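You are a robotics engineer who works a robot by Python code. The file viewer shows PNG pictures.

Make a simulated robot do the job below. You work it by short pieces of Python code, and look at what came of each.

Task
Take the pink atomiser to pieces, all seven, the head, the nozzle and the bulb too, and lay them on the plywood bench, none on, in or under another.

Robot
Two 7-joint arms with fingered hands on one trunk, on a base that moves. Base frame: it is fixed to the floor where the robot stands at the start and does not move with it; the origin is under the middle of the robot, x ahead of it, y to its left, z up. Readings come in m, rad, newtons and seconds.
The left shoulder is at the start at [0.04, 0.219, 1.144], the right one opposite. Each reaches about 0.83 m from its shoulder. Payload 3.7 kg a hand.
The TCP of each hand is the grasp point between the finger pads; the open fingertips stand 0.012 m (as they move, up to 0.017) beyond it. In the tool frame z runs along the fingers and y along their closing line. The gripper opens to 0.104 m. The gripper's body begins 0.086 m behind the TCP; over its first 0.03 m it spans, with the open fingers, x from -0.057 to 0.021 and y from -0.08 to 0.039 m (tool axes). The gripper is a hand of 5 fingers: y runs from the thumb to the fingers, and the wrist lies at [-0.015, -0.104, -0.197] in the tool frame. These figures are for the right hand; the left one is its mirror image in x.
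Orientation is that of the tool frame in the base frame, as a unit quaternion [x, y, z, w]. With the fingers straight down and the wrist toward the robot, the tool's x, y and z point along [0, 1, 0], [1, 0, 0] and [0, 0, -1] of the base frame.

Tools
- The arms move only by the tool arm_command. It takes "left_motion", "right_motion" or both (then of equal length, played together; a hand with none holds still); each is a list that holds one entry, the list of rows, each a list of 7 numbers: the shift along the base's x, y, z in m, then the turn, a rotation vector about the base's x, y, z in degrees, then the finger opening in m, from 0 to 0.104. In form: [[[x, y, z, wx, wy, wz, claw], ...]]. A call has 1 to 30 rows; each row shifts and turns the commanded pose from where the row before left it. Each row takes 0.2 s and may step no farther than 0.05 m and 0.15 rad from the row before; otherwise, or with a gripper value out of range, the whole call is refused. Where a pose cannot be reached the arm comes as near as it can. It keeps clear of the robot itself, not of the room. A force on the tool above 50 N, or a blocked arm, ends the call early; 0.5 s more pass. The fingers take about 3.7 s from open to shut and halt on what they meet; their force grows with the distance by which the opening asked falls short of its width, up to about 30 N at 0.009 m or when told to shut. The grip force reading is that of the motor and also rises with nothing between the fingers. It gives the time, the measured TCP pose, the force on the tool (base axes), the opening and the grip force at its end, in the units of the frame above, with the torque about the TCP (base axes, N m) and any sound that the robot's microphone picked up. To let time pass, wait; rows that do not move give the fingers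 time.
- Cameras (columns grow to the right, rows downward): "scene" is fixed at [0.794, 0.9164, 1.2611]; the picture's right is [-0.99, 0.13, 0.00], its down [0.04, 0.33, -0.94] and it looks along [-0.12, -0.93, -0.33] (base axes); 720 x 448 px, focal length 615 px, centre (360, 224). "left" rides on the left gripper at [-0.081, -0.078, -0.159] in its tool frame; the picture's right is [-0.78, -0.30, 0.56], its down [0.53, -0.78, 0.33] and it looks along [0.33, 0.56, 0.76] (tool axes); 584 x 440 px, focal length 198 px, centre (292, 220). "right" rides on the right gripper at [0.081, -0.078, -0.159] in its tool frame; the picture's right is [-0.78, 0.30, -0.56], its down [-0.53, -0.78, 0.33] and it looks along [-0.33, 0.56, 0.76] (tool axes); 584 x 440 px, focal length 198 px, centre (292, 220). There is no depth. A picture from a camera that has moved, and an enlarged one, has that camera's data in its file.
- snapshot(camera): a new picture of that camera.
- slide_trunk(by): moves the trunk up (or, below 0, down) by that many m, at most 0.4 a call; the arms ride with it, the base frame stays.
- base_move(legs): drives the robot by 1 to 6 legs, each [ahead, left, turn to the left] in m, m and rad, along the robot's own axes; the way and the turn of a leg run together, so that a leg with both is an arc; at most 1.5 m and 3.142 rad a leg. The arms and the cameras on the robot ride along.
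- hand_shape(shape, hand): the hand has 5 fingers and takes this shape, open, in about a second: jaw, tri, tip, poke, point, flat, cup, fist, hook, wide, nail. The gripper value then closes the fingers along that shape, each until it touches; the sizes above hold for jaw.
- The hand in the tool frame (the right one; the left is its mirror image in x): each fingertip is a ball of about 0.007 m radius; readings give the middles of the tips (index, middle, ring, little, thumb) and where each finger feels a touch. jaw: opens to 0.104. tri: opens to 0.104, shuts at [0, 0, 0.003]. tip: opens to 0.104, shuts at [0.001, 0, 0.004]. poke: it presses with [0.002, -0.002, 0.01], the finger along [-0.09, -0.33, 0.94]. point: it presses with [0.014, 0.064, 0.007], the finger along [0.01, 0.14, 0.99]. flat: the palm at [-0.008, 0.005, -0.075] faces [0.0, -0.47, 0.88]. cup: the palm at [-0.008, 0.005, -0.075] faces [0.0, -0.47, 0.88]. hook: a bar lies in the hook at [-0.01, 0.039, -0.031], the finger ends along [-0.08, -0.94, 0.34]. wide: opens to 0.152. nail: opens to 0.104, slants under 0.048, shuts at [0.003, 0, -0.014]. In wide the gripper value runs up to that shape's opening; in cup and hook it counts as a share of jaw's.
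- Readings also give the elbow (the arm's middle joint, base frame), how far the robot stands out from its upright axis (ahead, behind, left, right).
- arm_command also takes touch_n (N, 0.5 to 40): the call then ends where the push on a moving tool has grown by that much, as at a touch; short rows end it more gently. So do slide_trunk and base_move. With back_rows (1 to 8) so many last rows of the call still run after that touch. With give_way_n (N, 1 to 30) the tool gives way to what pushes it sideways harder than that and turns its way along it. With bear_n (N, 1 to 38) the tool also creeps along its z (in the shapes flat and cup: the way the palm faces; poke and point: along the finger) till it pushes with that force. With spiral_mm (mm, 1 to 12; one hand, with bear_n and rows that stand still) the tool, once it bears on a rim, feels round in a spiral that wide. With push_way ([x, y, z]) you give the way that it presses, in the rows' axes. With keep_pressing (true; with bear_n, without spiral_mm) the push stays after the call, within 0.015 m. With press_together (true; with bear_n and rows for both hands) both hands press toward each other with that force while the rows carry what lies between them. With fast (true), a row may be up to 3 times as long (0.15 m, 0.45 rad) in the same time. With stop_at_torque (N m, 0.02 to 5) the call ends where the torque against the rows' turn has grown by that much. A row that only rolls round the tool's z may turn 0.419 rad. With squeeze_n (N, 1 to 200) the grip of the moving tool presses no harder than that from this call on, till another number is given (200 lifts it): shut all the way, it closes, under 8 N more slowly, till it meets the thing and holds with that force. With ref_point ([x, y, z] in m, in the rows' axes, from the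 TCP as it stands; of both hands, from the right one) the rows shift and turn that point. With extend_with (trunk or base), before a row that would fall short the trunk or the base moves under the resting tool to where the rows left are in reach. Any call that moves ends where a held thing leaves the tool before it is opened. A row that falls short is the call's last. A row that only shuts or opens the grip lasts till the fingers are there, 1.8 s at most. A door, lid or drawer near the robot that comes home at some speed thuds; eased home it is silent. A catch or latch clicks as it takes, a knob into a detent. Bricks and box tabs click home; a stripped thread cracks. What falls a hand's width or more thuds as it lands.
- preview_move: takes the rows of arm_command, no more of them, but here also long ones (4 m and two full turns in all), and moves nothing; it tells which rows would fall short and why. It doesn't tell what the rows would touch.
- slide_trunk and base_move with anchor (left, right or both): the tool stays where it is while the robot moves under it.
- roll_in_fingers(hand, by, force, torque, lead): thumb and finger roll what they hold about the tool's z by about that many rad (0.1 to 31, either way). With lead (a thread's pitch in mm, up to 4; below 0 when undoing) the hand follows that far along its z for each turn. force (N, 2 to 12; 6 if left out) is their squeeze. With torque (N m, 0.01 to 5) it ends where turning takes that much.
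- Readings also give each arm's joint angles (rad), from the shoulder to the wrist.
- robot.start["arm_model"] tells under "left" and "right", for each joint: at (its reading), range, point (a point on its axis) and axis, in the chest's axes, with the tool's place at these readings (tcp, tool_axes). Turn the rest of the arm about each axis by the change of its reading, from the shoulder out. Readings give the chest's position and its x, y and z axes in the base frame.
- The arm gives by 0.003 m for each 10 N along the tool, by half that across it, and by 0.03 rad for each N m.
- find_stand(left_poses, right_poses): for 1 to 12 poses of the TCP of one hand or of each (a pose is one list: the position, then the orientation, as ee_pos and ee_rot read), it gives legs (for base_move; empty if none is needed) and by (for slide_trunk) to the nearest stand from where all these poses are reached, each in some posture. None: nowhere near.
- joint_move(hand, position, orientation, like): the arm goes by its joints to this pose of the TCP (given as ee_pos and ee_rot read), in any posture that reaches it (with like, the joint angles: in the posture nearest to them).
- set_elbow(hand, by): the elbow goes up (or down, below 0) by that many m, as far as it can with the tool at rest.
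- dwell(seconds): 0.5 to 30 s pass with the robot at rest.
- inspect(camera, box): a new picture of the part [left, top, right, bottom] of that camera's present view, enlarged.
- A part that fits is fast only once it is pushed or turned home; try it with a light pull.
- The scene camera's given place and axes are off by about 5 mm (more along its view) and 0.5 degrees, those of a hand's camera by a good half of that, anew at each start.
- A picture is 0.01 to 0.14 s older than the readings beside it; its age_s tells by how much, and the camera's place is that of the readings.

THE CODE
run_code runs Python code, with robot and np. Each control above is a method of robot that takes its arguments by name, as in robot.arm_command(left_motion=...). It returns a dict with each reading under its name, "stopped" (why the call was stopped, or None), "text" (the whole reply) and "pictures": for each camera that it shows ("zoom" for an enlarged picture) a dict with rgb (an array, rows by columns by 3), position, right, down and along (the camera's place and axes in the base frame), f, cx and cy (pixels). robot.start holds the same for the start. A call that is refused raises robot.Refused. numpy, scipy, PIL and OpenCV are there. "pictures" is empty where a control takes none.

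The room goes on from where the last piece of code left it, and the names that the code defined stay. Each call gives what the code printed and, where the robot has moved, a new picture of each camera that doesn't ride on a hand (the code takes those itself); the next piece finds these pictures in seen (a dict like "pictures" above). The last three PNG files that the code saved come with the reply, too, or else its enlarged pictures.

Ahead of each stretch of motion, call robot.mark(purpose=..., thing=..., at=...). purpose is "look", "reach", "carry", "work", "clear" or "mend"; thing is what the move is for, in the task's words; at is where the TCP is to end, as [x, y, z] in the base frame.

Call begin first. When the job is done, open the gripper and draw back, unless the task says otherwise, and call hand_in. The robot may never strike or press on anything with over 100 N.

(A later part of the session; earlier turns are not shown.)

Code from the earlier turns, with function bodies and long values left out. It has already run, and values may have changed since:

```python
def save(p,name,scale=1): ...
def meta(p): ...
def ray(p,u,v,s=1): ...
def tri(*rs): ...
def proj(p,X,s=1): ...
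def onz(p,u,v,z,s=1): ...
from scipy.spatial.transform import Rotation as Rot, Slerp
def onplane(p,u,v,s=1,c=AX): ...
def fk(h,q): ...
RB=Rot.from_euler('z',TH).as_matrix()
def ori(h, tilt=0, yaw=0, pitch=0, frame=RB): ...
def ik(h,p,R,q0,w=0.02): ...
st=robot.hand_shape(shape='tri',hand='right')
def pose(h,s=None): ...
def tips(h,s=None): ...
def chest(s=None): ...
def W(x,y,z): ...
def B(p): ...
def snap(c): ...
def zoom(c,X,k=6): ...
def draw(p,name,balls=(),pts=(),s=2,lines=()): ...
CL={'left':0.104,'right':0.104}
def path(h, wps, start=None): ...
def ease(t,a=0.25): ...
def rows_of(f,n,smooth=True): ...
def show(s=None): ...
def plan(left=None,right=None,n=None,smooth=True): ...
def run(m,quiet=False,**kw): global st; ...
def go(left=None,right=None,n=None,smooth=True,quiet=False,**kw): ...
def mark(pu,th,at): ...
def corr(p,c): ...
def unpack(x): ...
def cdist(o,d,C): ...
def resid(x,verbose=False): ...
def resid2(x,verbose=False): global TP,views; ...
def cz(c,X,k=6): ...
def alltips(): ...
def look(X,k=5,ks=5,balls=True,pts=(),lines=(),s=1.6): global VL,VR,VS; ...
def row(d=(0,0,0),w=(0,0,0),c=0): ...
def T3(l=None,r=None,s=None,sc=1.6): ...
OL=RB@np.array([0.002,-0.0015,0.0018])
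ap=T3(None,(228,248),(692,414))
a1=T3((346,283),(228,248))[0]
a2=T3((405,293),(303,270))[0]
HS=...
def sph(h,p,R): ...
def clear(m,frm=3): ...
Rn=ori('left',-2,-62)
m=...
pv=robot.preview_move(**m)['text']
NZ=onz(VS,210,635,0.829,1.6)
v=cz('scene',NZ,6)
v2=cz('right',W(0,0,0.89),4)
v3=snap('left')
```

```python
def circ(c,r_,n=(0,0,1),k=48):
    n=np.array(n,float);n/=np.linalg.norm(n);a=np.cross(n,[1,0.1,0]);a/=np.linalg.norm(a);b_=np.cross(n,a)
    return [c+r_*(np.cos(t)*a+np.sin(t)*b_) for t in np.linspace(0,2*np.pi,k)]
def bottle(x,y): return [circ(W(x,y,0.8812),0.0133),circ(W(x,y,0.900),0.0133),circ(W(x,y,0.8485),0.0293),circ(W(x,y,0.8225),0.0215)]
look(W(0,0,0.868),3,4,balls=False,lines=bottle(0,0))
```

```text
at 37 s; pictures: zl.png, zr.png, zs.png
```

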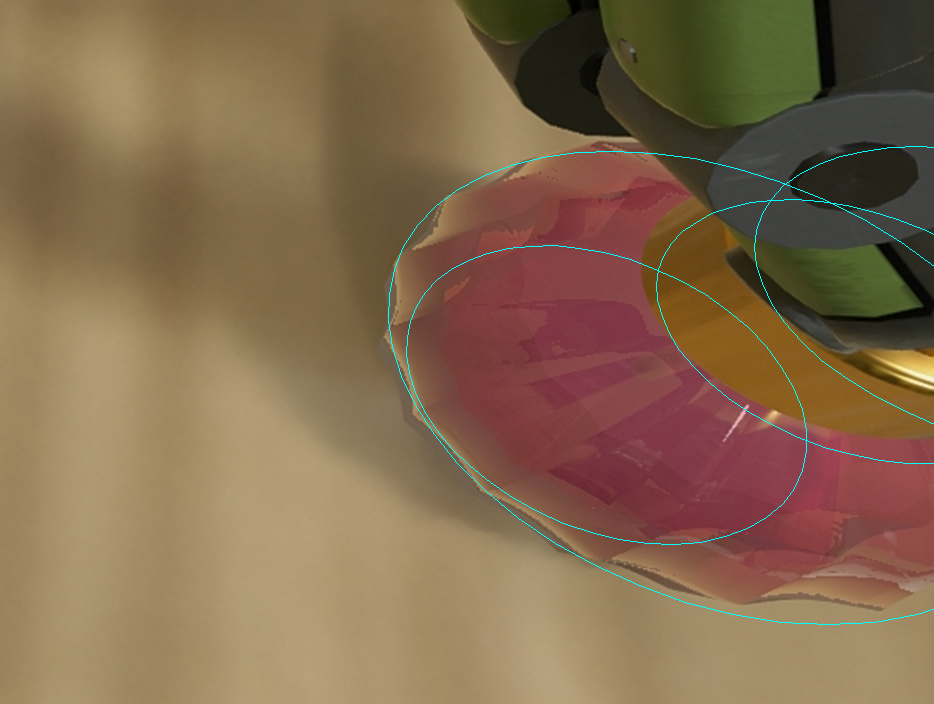

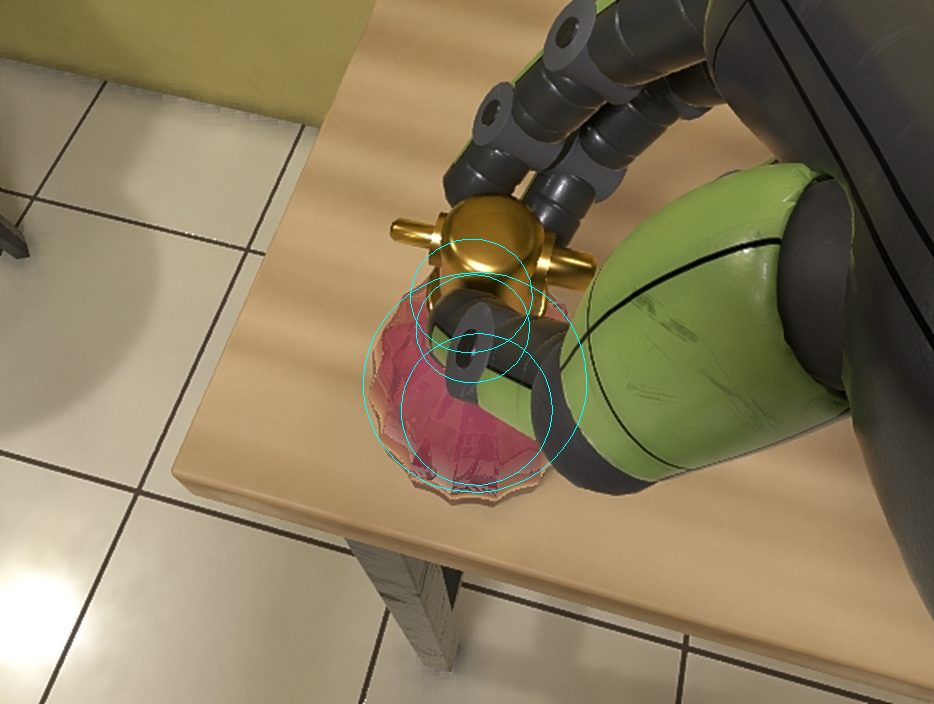

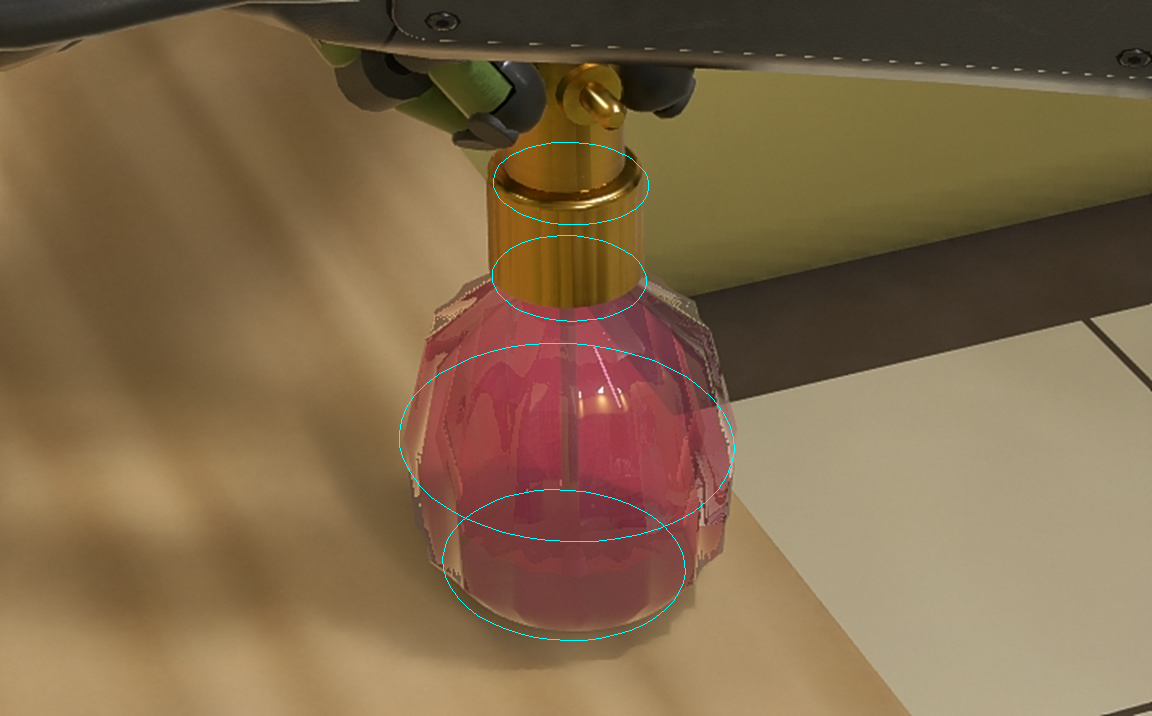

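```python
RLb=ori('left',52,-10)
gLb=W(-0.001,-0.002,0.851)-OL*0.6-RLb@np.array([0,0.002,0.0025])
m=plan(left=[(W(0.11,0.07,0.895),ori('left',30,-38),0.04),(W(0.014,0.068,0.888),RLb,0.085),(gLb,RLb,0.078)],n=18)
print(min(clear(m,0)));pv=robot.preview_move(**m)['text'];print(pv)
if pv.startswith('every row'):
    mark('reach','bottle of the pink atomiser',gLb)
    run(m)
    look(W(0,0,0.868),3,4,balls=True,lines=bottle(-0.001,-0.002)[2:3])
```

```text
(0.024, 3, 1)
every row is in reach
left fingertips at the last pose, as now bent (base frame): [[0.663, 0.334, 0.857], [0.665, 0.345, 0.841], [0.653, 0.408, 0.873], [0.652, 0.419, 0.866], [0.663, 0.342, 0.852]]
t 41.5 stopped: None
  left B [-0.0059  0.0024  0.8512] F(bench) [0.3 0.  0. ] T [-0.03  0.02  0.02] w 0.0799 g 0.0 q [0.571, 0.709, -0.848, 1.841, 1.112, -0.651, 0.866]
  right B [-0.0006 -0.0048  0.9177] F(bench) [0.  1.  1.1] T [0.   0.   0.01] w 0.0165 g 25.0 q [1.293, 0.599, -1.501, 2.028, -2.513, 1.04, -1.278]
  | right_touch: [[0.006, 0.011, 0.0017], [-0.007, 0.0108, 0.006], -, -, [-0.0007, -0.0088, 0.0022]]
  | left joints allow a turn about the tool's z of: [0.175, -2.618]
at 42 s; pictures: scene, zl.png, zr.png, zs.png
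```

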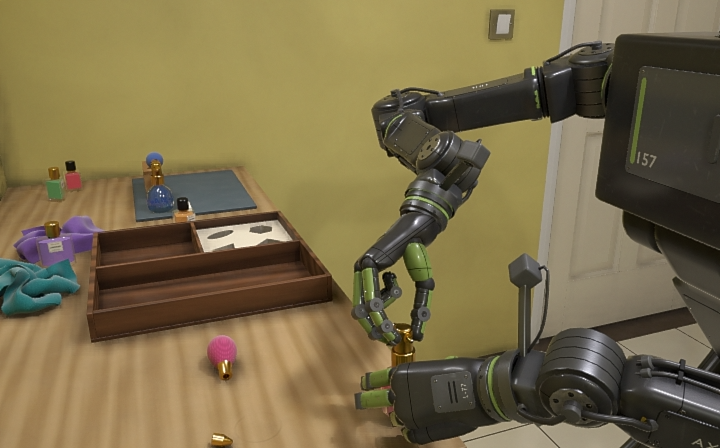

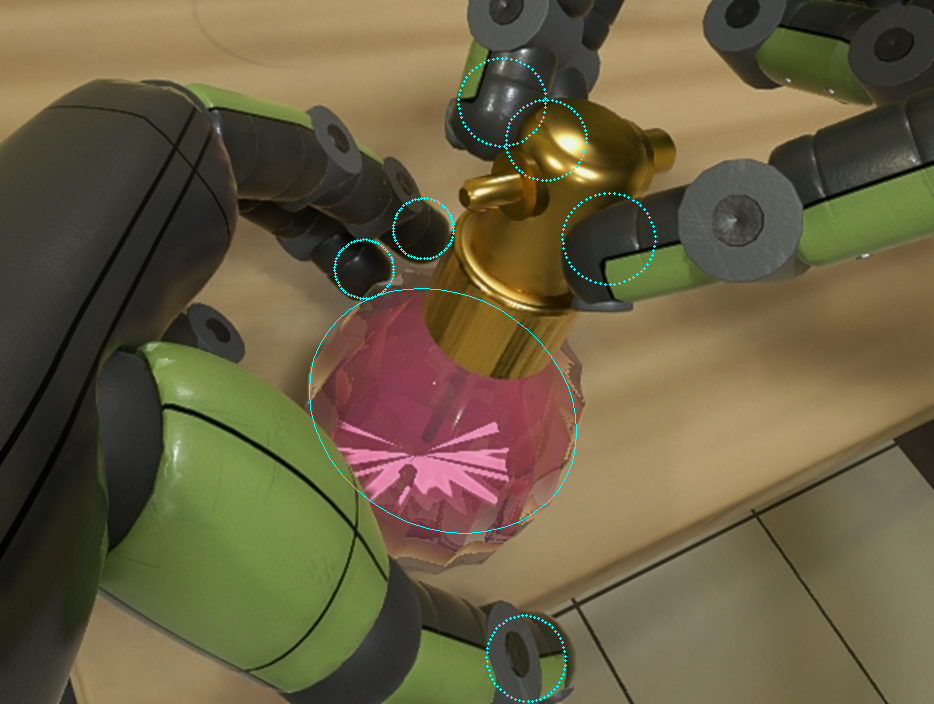

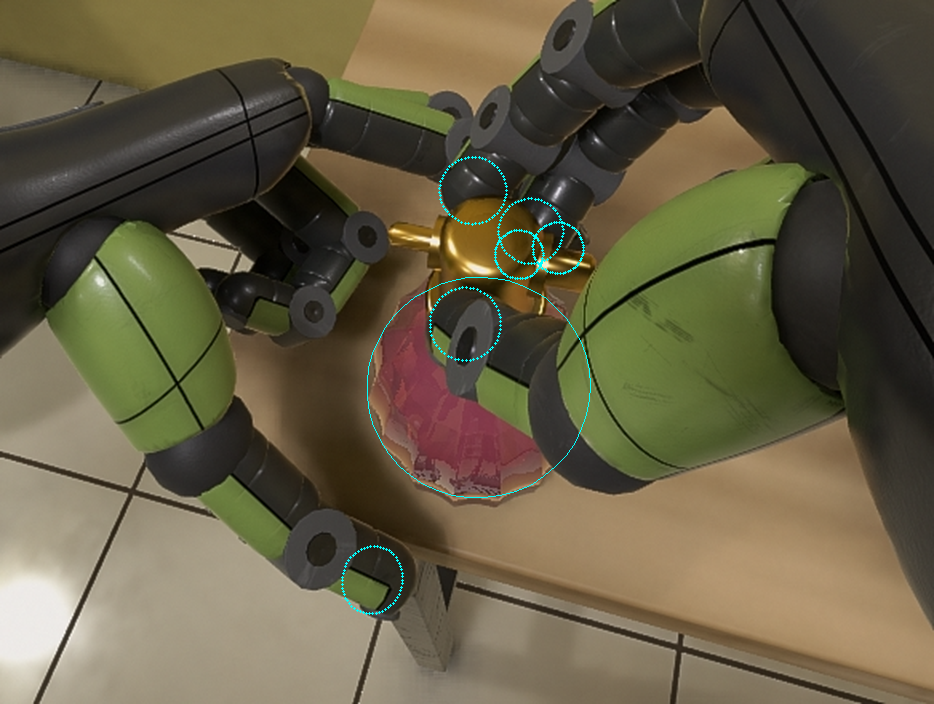

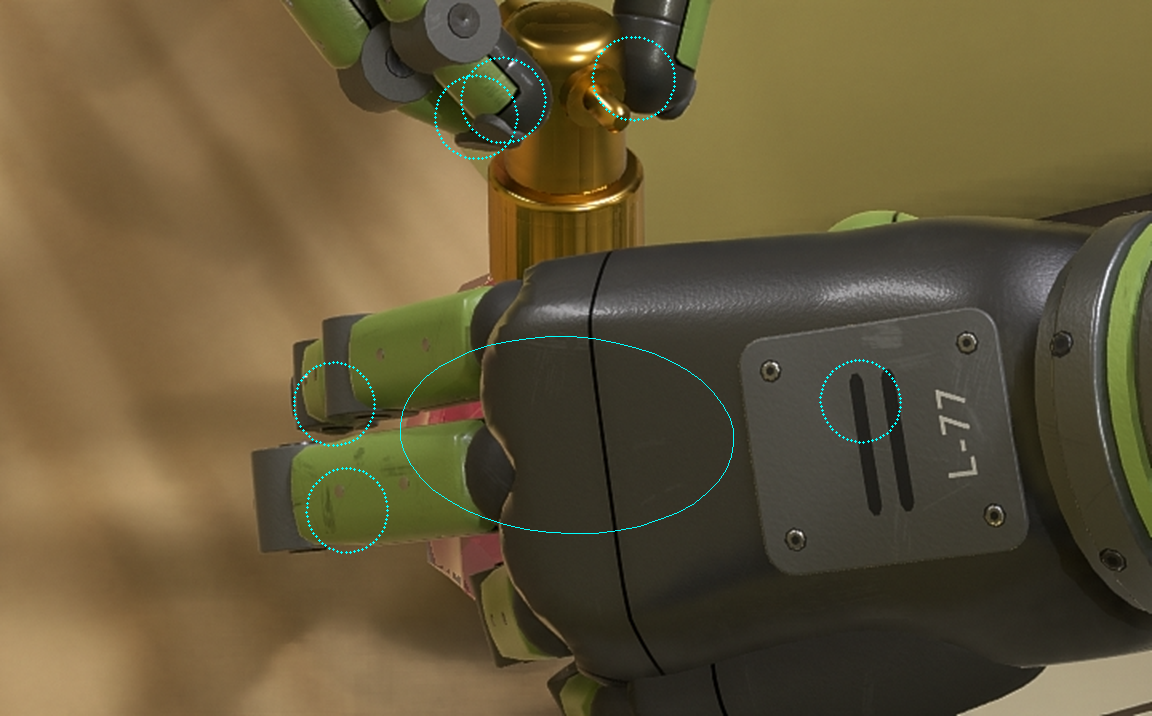

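```python
mark('reach','bottle of the pink atomiser',pose('left')[0]+RB@np.array([0.002,-0.0015,0.001]))
run({'left_motion':[[row((0.002,-0.0015,0.001),c=0.07),row(c=0.04),row(c=0.04)]]},squeeze_n=22)
print(st['left_fingertips'])
look(W(0,0,0.88),3,5,balls=False)
```

```text
t 43.2 stopped: None
  left B [-0.0033  0.0021  0.8532] F(bench) [ 3.6 -0.8  0. ] T [ 0.04  0.07 -0.02] w 0.0464 g 22.2 q [0.579, 0.702, -0.848, 1.833, 1.115, -0.656, 0.864]
  right B [-0.0007 -0.005   0.9176] F(bench) [-1.4  1.   2.4] T [-0.01  0.02  0.04] w 0.0165 g 25.1 q [1.295, 0.599, -1.501, 2.03, -2.512, 1.04, -1.279]
  | left_mean force: [3.08, -0.15, 0.07]
  | left_touch: [[-0.0076, 0.027, 0.0037], [0.0084, 0.0302, 0.0046], -, -, [0.0002, -0.0272, 0.0048]]
  | right_mean force: [-1.92, 0.29, 1.36]
  | right_touch: [[0.0058, 0.0117, 0.0016], [-0.0067, 0.0112, 0.0047], -, -, [-0.0019, -0.0094, 0.0023]]
  | left joints allow a turn about the tool's z of: [0.175, -2.618]
[[-0.0087, 0.0323, 0.0039], [0.0086, 0.0347, 0.0037], [0.0243, -0.0074, -0.0623], [0.036, -0.0084, -0.0669], [0.0001, -0.0306, 0.0024]]
at 43 s; pictures: scene, zl.png, zr.png, zs.png
```

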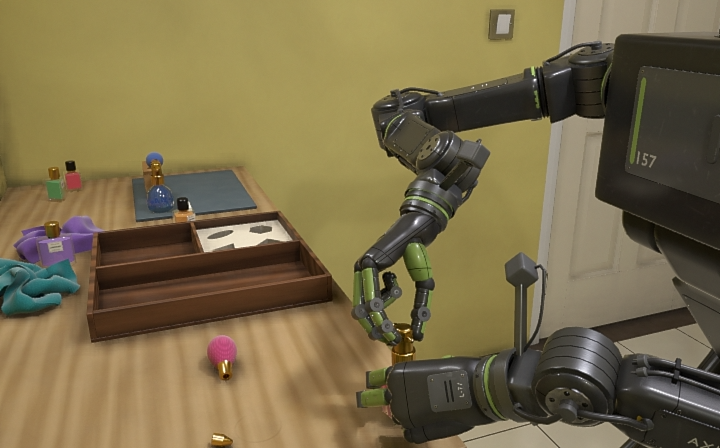

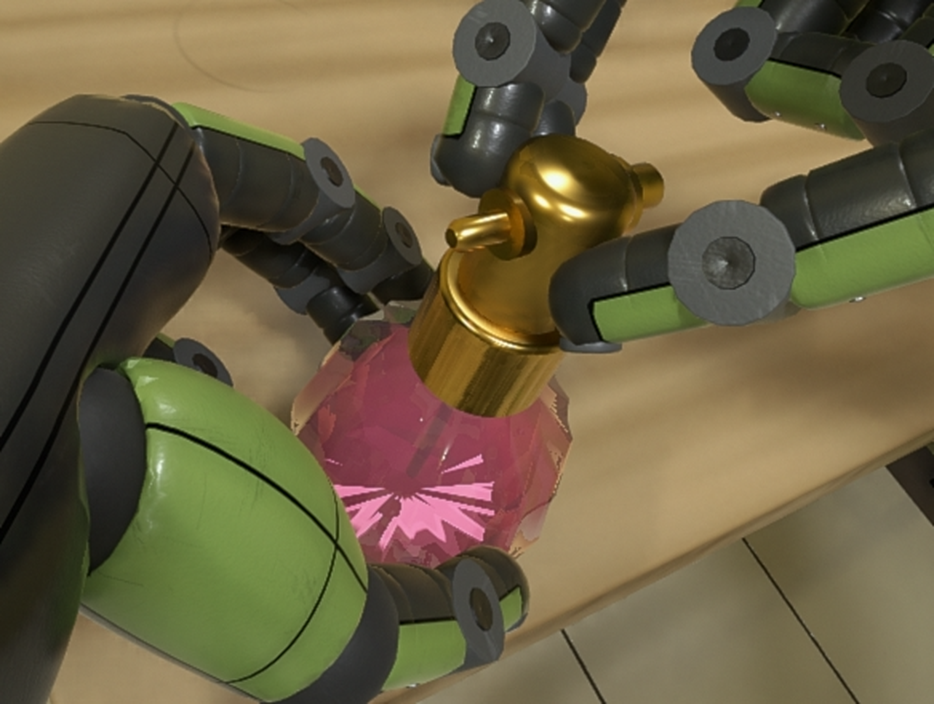

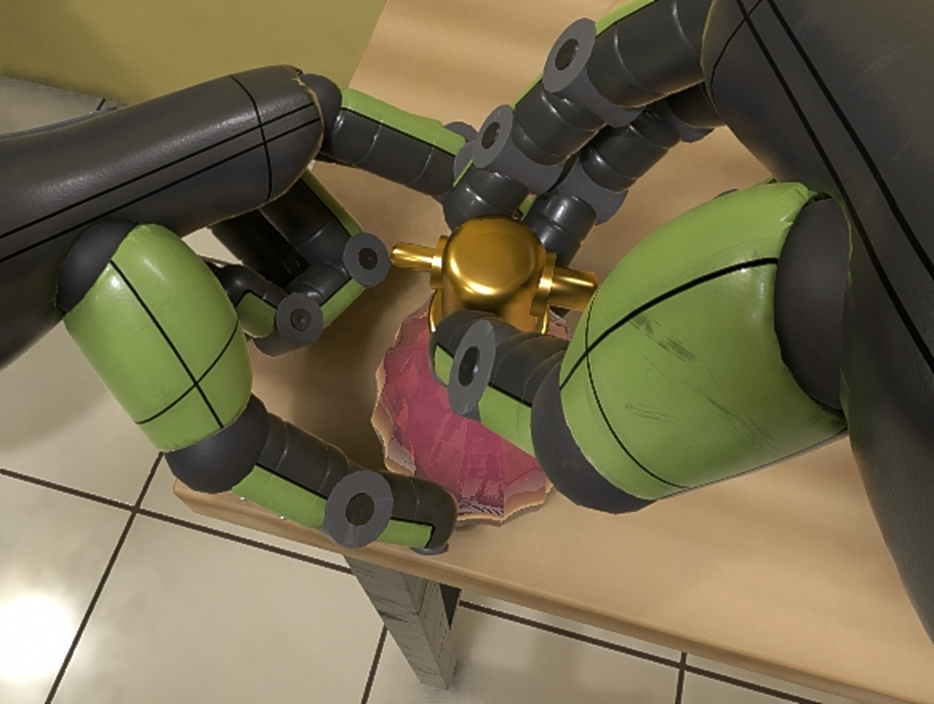

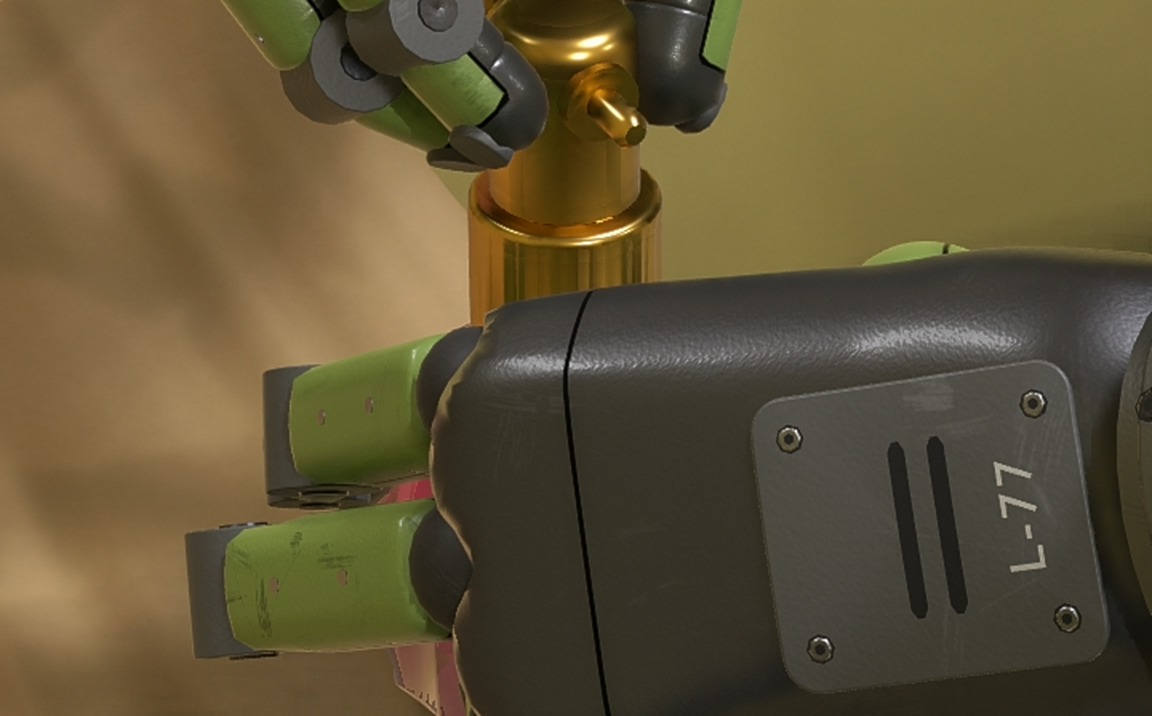

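```python
mark('work','head',pose('right')[0]+[0,0,0.012])
run({'right_motion':[[row((0,-0.00005,0.0015),c=CL['right']) for _ in range(8)]]},touch_n=13)
print(st['right_fingertips'])
look(W(0,0,0.905),5,6,balls=False)
```

```text
t 45.3 stopped: None
  left B [-0.0027  0.0016  0.8525] F(bench) [ 0.1  0.6 -0.4] T [-0.01  0.    0.  ] w 0.0459 g 19.3 q [0.578, 0.703, -0.848, 1.836, 1.114, -0.654, 0.864]
  right B [-0.0012 -0.0049  0.9319] F(bench) [ 0.5 -0.4 -0.4] T [ 0.01  0.01 -0.02] w 0.0164 g 24.9 q [1.318, 0.599, -1.489, 2.035, -2.482, 1.056, -1.285]
  | left_touch: [[-0.0073, 0.0266, 0.0041], [0.0088, 0.0294, 0.0037], -, -, [0.002, -0.028, 0.0035]]
  | right_touch: [[0.006, 0.0108, 0.0019], [-0.0073, 0.0112, 0.0051], -, -, [-0.0014, -0.0098, 0.0021]]
  | right joints allow a turn about the tool's z of: [5.236, -2.793]
  | heard: pop
[[0.0084, 0.0143, 0.0025], [-0.0084, 0.0141, 0.0036], [-0.0252, -0.0038, -0.0659], [-0.0374, -0.0057, -0.0714], [-0.0013, -0.0141, 0.0013]]
at 45 s; pictures: scene, zl.png, zr.png, zs.png
```

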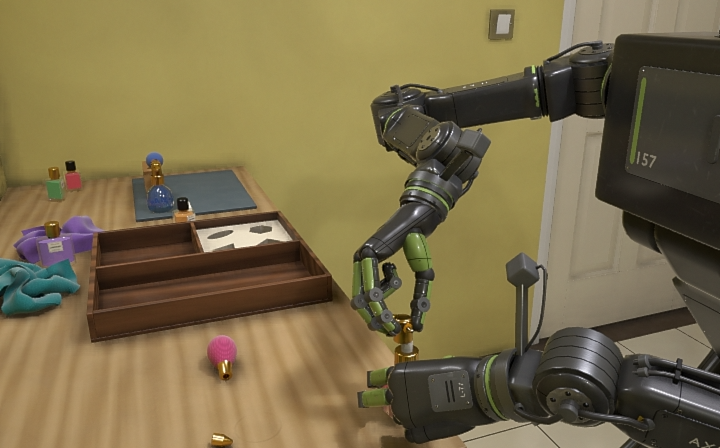

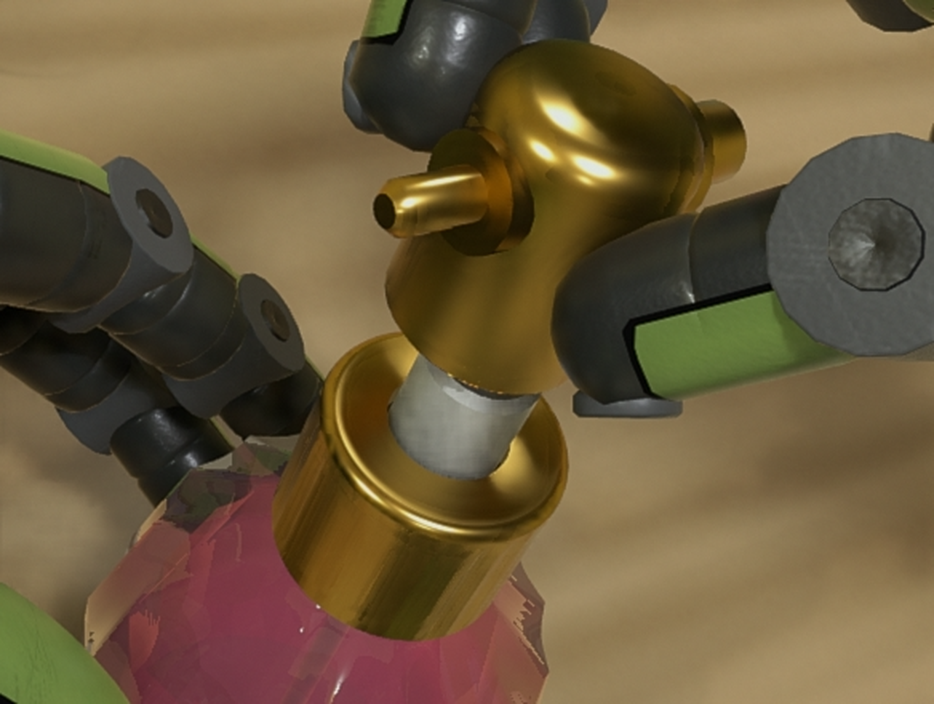

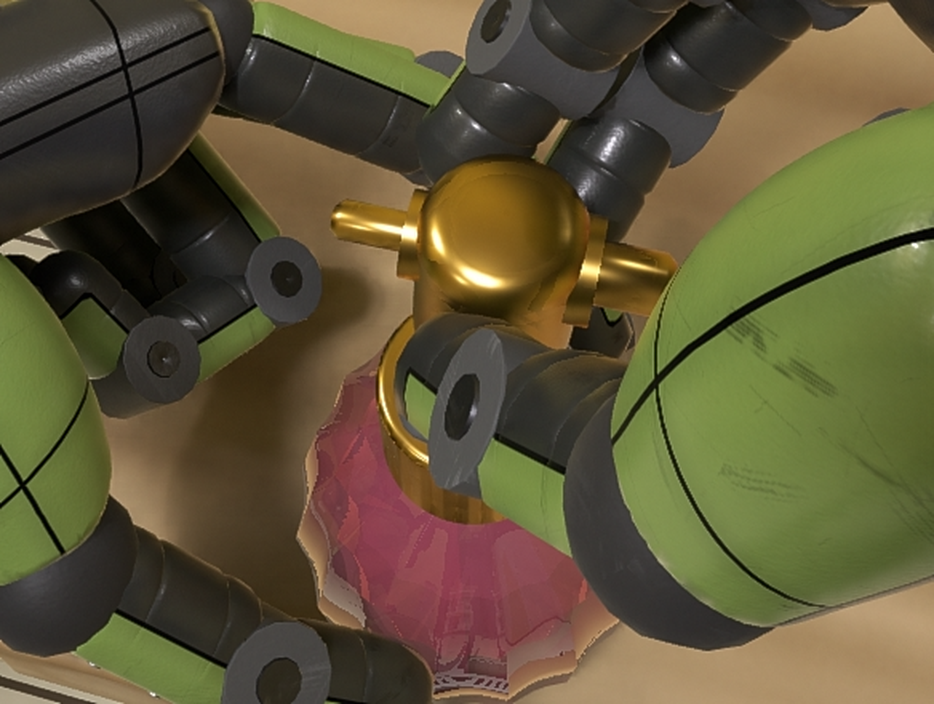

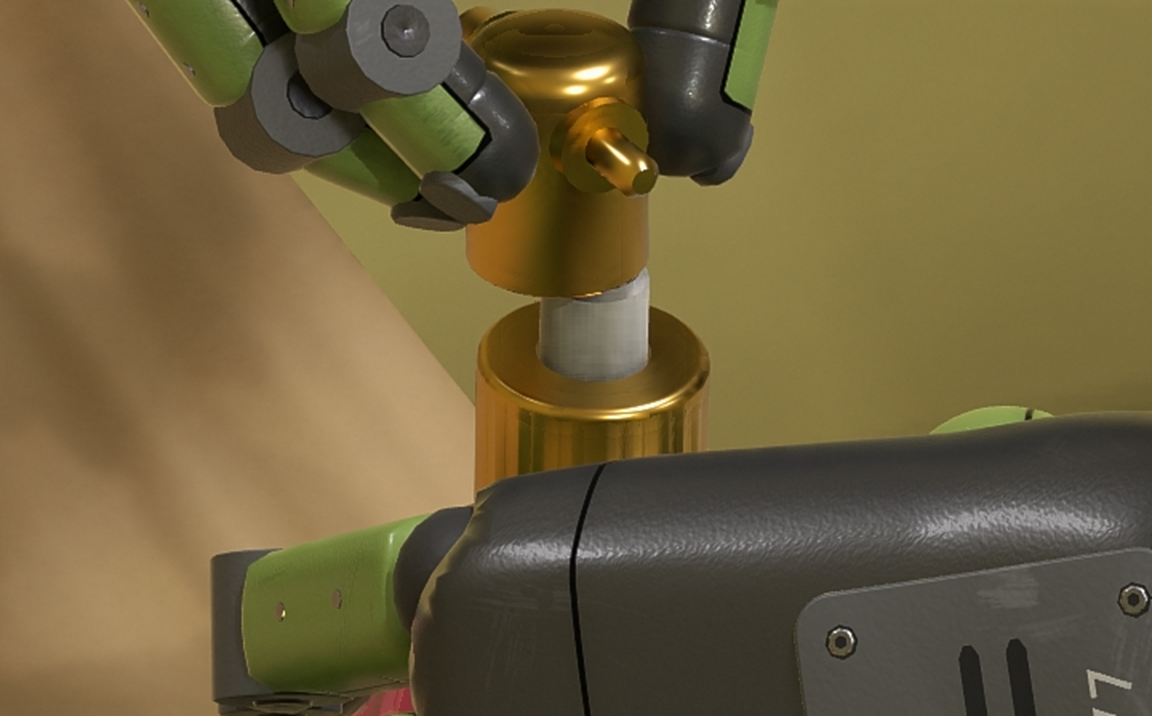

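```python
Rp=ori('right',33,-3);p_=W(0.095,-0.19,0.847)
m=plan(right=[(W(0.002,-0.012,0.946),None,None),(W(0.08,-0.17,0.895),Rp,None),(p_,Rp,None)],n=12)
pv=robot.preview_move(**m)['text'];print(pv)
if pv.startswith('every row'):
    mark('carry','head',p_-[0,0,0.008])
    run(m,squeeze_n=12)
    if st['stopped'] is None:
        run({'right_motion':[[row((0,0,-0.002),c=CL['right']) for _ in range(8)]]},touch_n=1.5)
look(pose('right')[0],5,6,balls=False)
```

```text
every row is in reach
right fingertips at the last pose, as now bent (base frame): [[0.814, 0.187, 0.847], [0.816, 0.172, 0.838], [0.807, 0.119, 0.887], [0.809, 0.106, 0.885], [0.788, 0.174, 0.843]]
t 48.8 stopped: None
  left B [-0.0028  0.0023  0.8524] F(bench) [ 0.7 -0.4 -0.4] T [ 0.02 -0.05 -0.02] w 0.0459 g 18.6 q [0.576, 0.703, -0.848, 1.834, 1.112, -0.654, 0.864]
  right B [ 0.0944 -0.1896  0.8461] F(bench) [-0.   0.8 -0.4] T [0.05 0.02 0.04] w 0.0189 g 12.1 q [1.269, 0.89, -1.595, 1.618, -2.051, 0.51, -1.958]
  | left_touch: [[-0.0078, 0.0255, 0.0038], [0.0084, 0.0287, 0.0039], -, -, [-0.0002, -0.0282, 0.0041]]
  | right_touch: [[0.0063, 0.0115, 0.0019], [-0.0065, 0.0099, 0.005], -, -, [0.0001, -0.009, 0.0017]]
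  | right joints allow a turn about the tool's z of: [2.443, -0.175]
t 50.5 stopped: stopped in row 6 (right hand): the force on the tool changed by as much as was asked; the commanded pose now lies on the row's line, as far along as the tool got
  left B [-0.0029  0.0023  0.8525] F(bench) [-0.2  0.7  0.3] T [-0.03 -0.03  0.01] w 0.0459 g 19.1 q [0.576, 0.703, -0.848, 1.834, 1.114, -0.654, 0.864]
  right B [ 0.0942 -0.1896  0.8381] F(bench) [-0.2 -0.9  0.6] T [0. 0. 0.] w 0.019 g 11.8 q [1.255, 0.881, -1.597, 1.6, -2.058, 0.496, -1.96]
  | left_touch: [[-0.0078, 0.026, 0.0038], [0.0088, 0.0276, 0.0039], -, -, [0.0009, -0.0275, 0.004]]
  | right_touch: [[0.0059, 0.011, 0.0026], [-0.0073, 0.0104, 0.0047], -, -, [-0.0007, -0.0085, 0.0028]]
  | right joints allow a turn about the tool's z of: [2.443, -0.175]
  | stopped in row 6 (right hand): the force on the tool changed by as much as was asked; the commanded pose now lies on the row's line, as far along as the tool got
at 50 s; pictures: scene, zl.png, zr.png, zs.png
```

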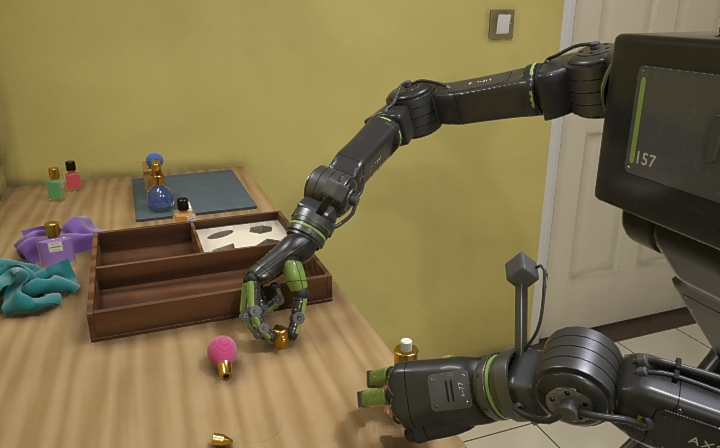

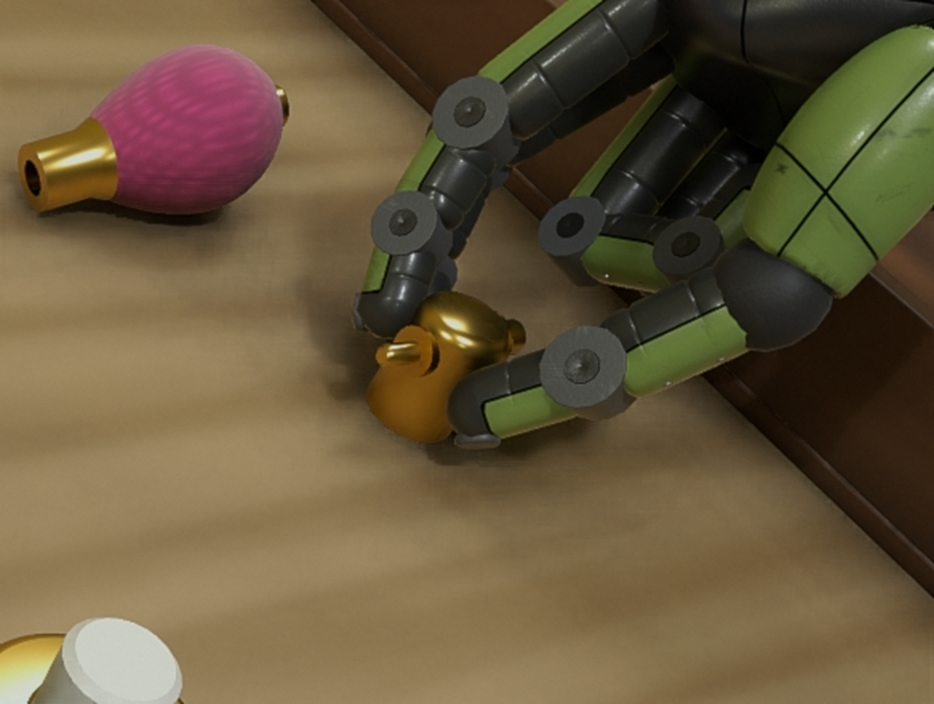

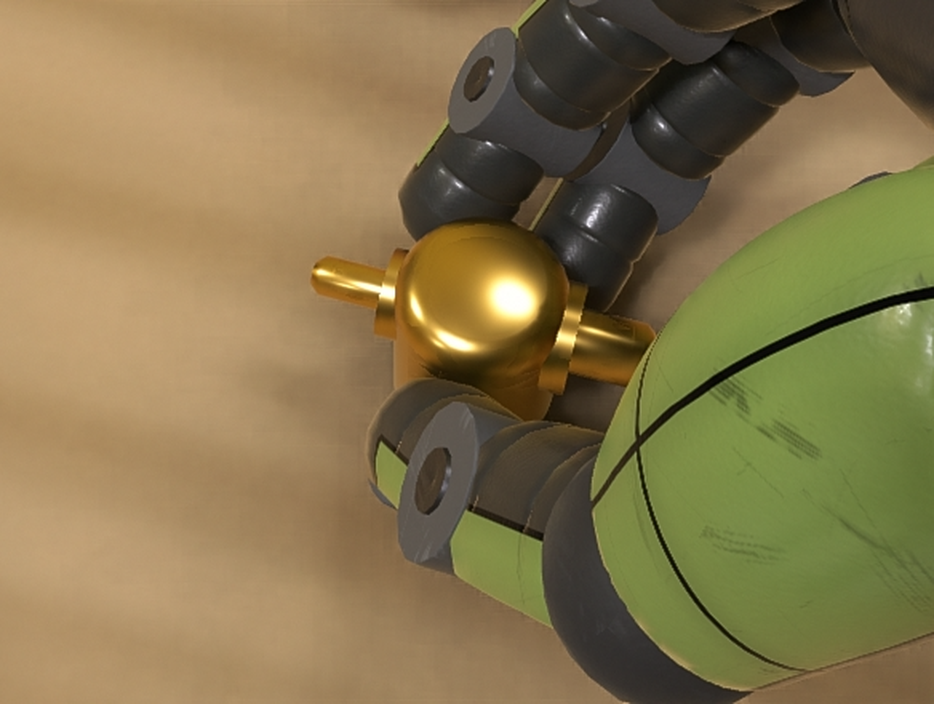

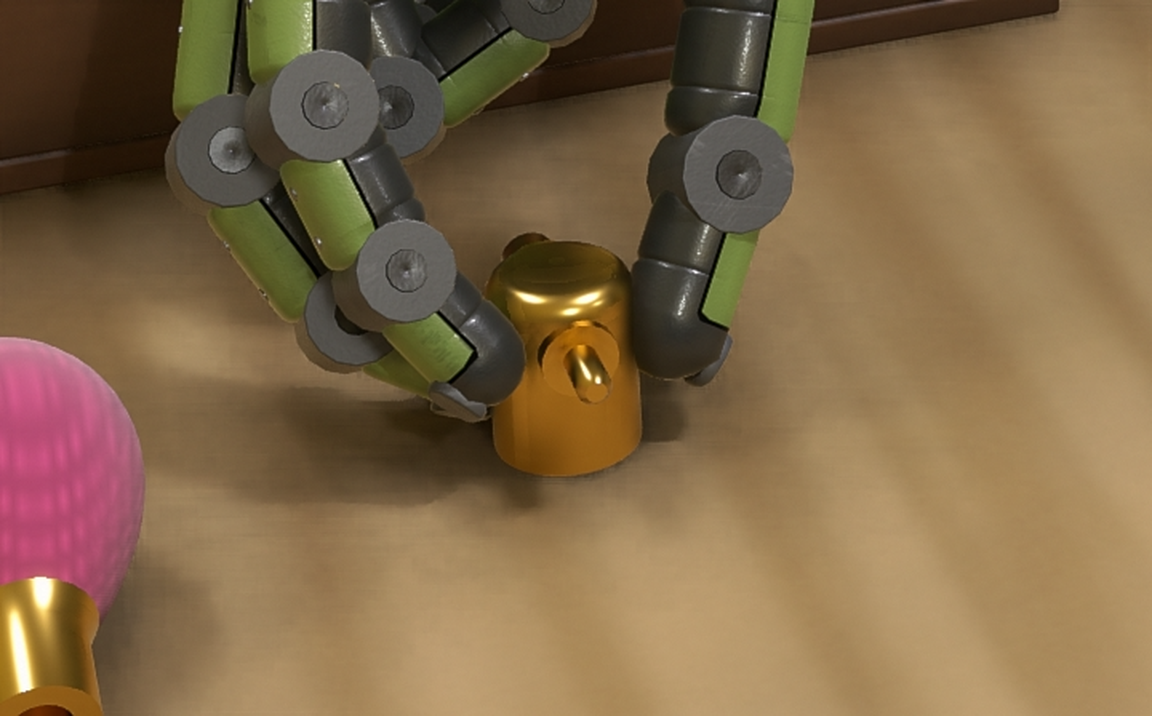

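```python
mark('clear','head',pose('right')[0]+[0,0,0.04])
run({'right_motion':[[row(c=0.04)]]})
look(W(0,0,0.89),5,6,balls=False,lines=bottle(-0.002,-0.001)[:3])
for yw in (10,20,30,40):
    m=plan(right=[(W(0.093,-0.197,0.885),None,0.045),(W(0.03,-0.07,0.945),ori('right',10,yw*0.8),None),(W(-0.002,-0.001,0.935),ori('right',0,yw),None),(W(-0.002,-0.001,0.894),None,None)])
    print(yw,clear(m,0)[-1],min(clear(m,14)),robot.preview_move(**m)['text'][:30])
```

```text
t 52.0 stopped: None
  left B [-0.0028  0.0023  0.8524] F(bench) [ 0.6 -0.9  0. ] T [-0.01 -0.04  0.02] w 0.0459 g 18.6 q [0.576, 0.703, -0.848, 1.834, 1.114, -0.654, 0.864]
  right B [ 0.0934 -0.1893  0.8373] F(bench) [-0.8 -0.   0.8] T [-0.01  0.04  0.02] w 0.0412 g 0.1 q [1.253, 0.883, -1.595, 1.606, -2.065, 0.496, -1.955]
  | left_mean force: [-0.03, 0.33, -0.76]
  | left_touch: [[-0.008, 0.0257, 0.0035], [0.0085, 0.0284, 0.0038], -, -, [0.0005, -0.0283, 0.0043]]
  | right_mean force: [-0.01, -0.01, 0.38]
  | right joints allow a turn about the tool's z of: [2.443, -0.175]
10 (0.003, 19, 19) (0.003, 19, 19) every row is in reach
right fi
20 (0.006, 5, 3) (0.02, 19, 19) every row is in reach
right fi
30 (0.003, 5, 3) (0.038, 19, 19) every row is in reach
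right fi
40 (0.003, 5, 3) (0.056, 19, 19) every row is in reach
right fi
at 52 s; pictures: scene, zl.png, zr.png, zs.png
```

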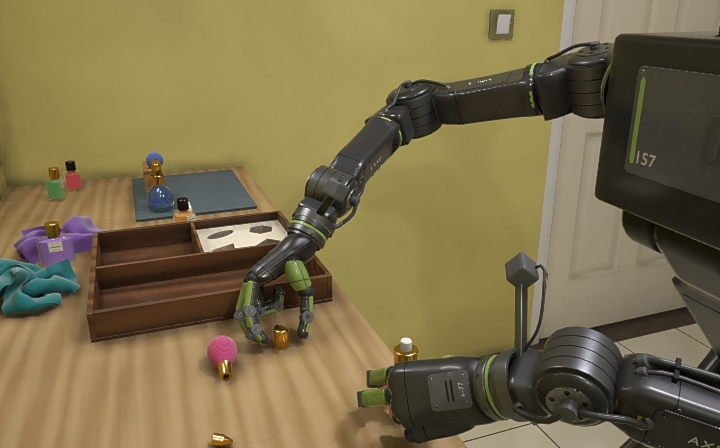

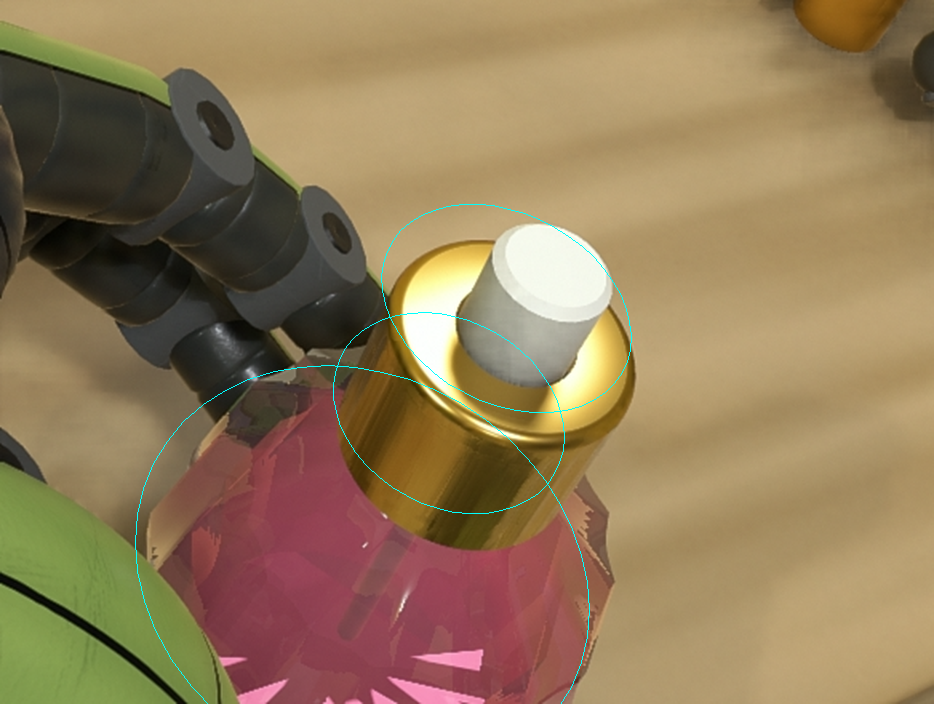

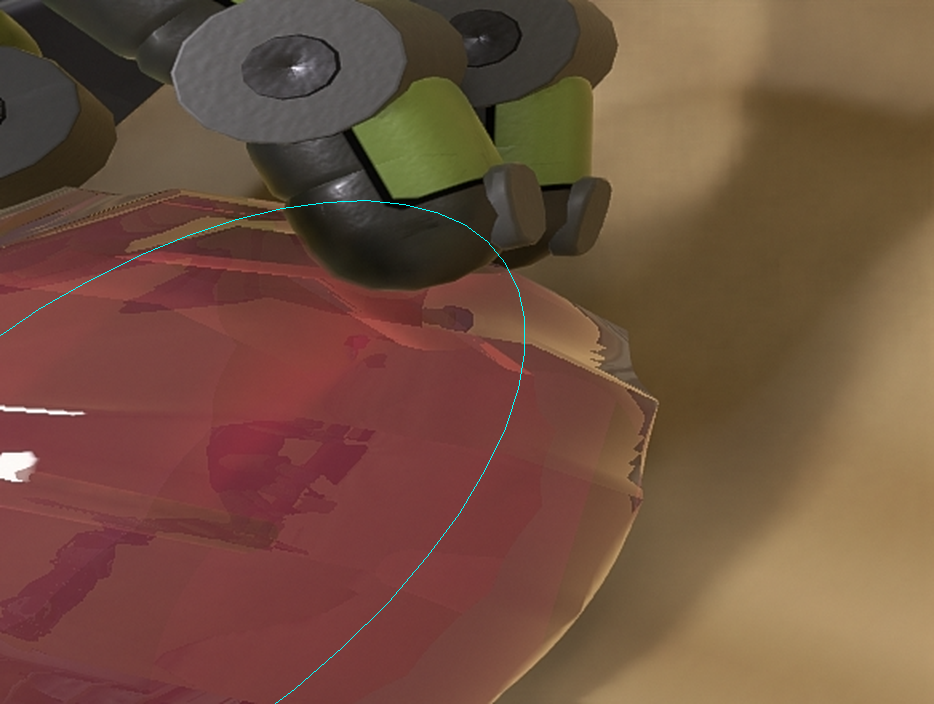

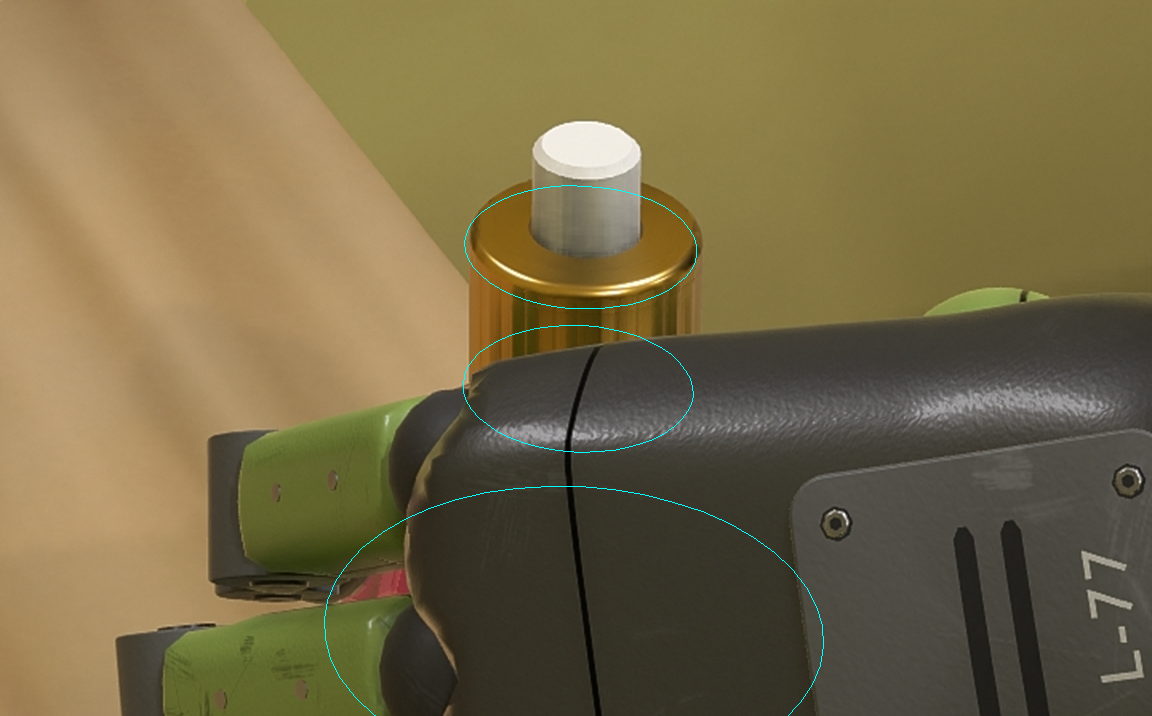

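```python
pr,Rr=pose('right')
HJ={'iM':(0.013,0.031,-0.074,.009),'iP':(0.011,0.044,-0.033,.0105),'iD':(0.010,0.036,-0.009,.0095),'tI':(0,-0.036,-0.013,.010),'tM':(0,-0.04,-0.042,.010),'tB':(0,-0.04,-0.07,.0135),'p1':(0.012,0.018,-0.082,.013),'p2':(0.008,-0.03,-0.11,.016)}
bl=[(pr+Rr@np.array(v[:3]),v[3]) for v in HJ.values()]
X=pr+Rr@np.array([0,0,-0.05])
VL=cz('left',X,2.5);VS=cz('scene',X,3.2);VR=cz('right',X,1.8)
draw(VL,'zl.png',bl,s=1.6);draw(VS,'zs.png',bl,s=1.6);draw(VR,'zr.png',bl,s=1.6)
```

```text
at 52 s; pictures: zl.png, zs.png, zr.png
```

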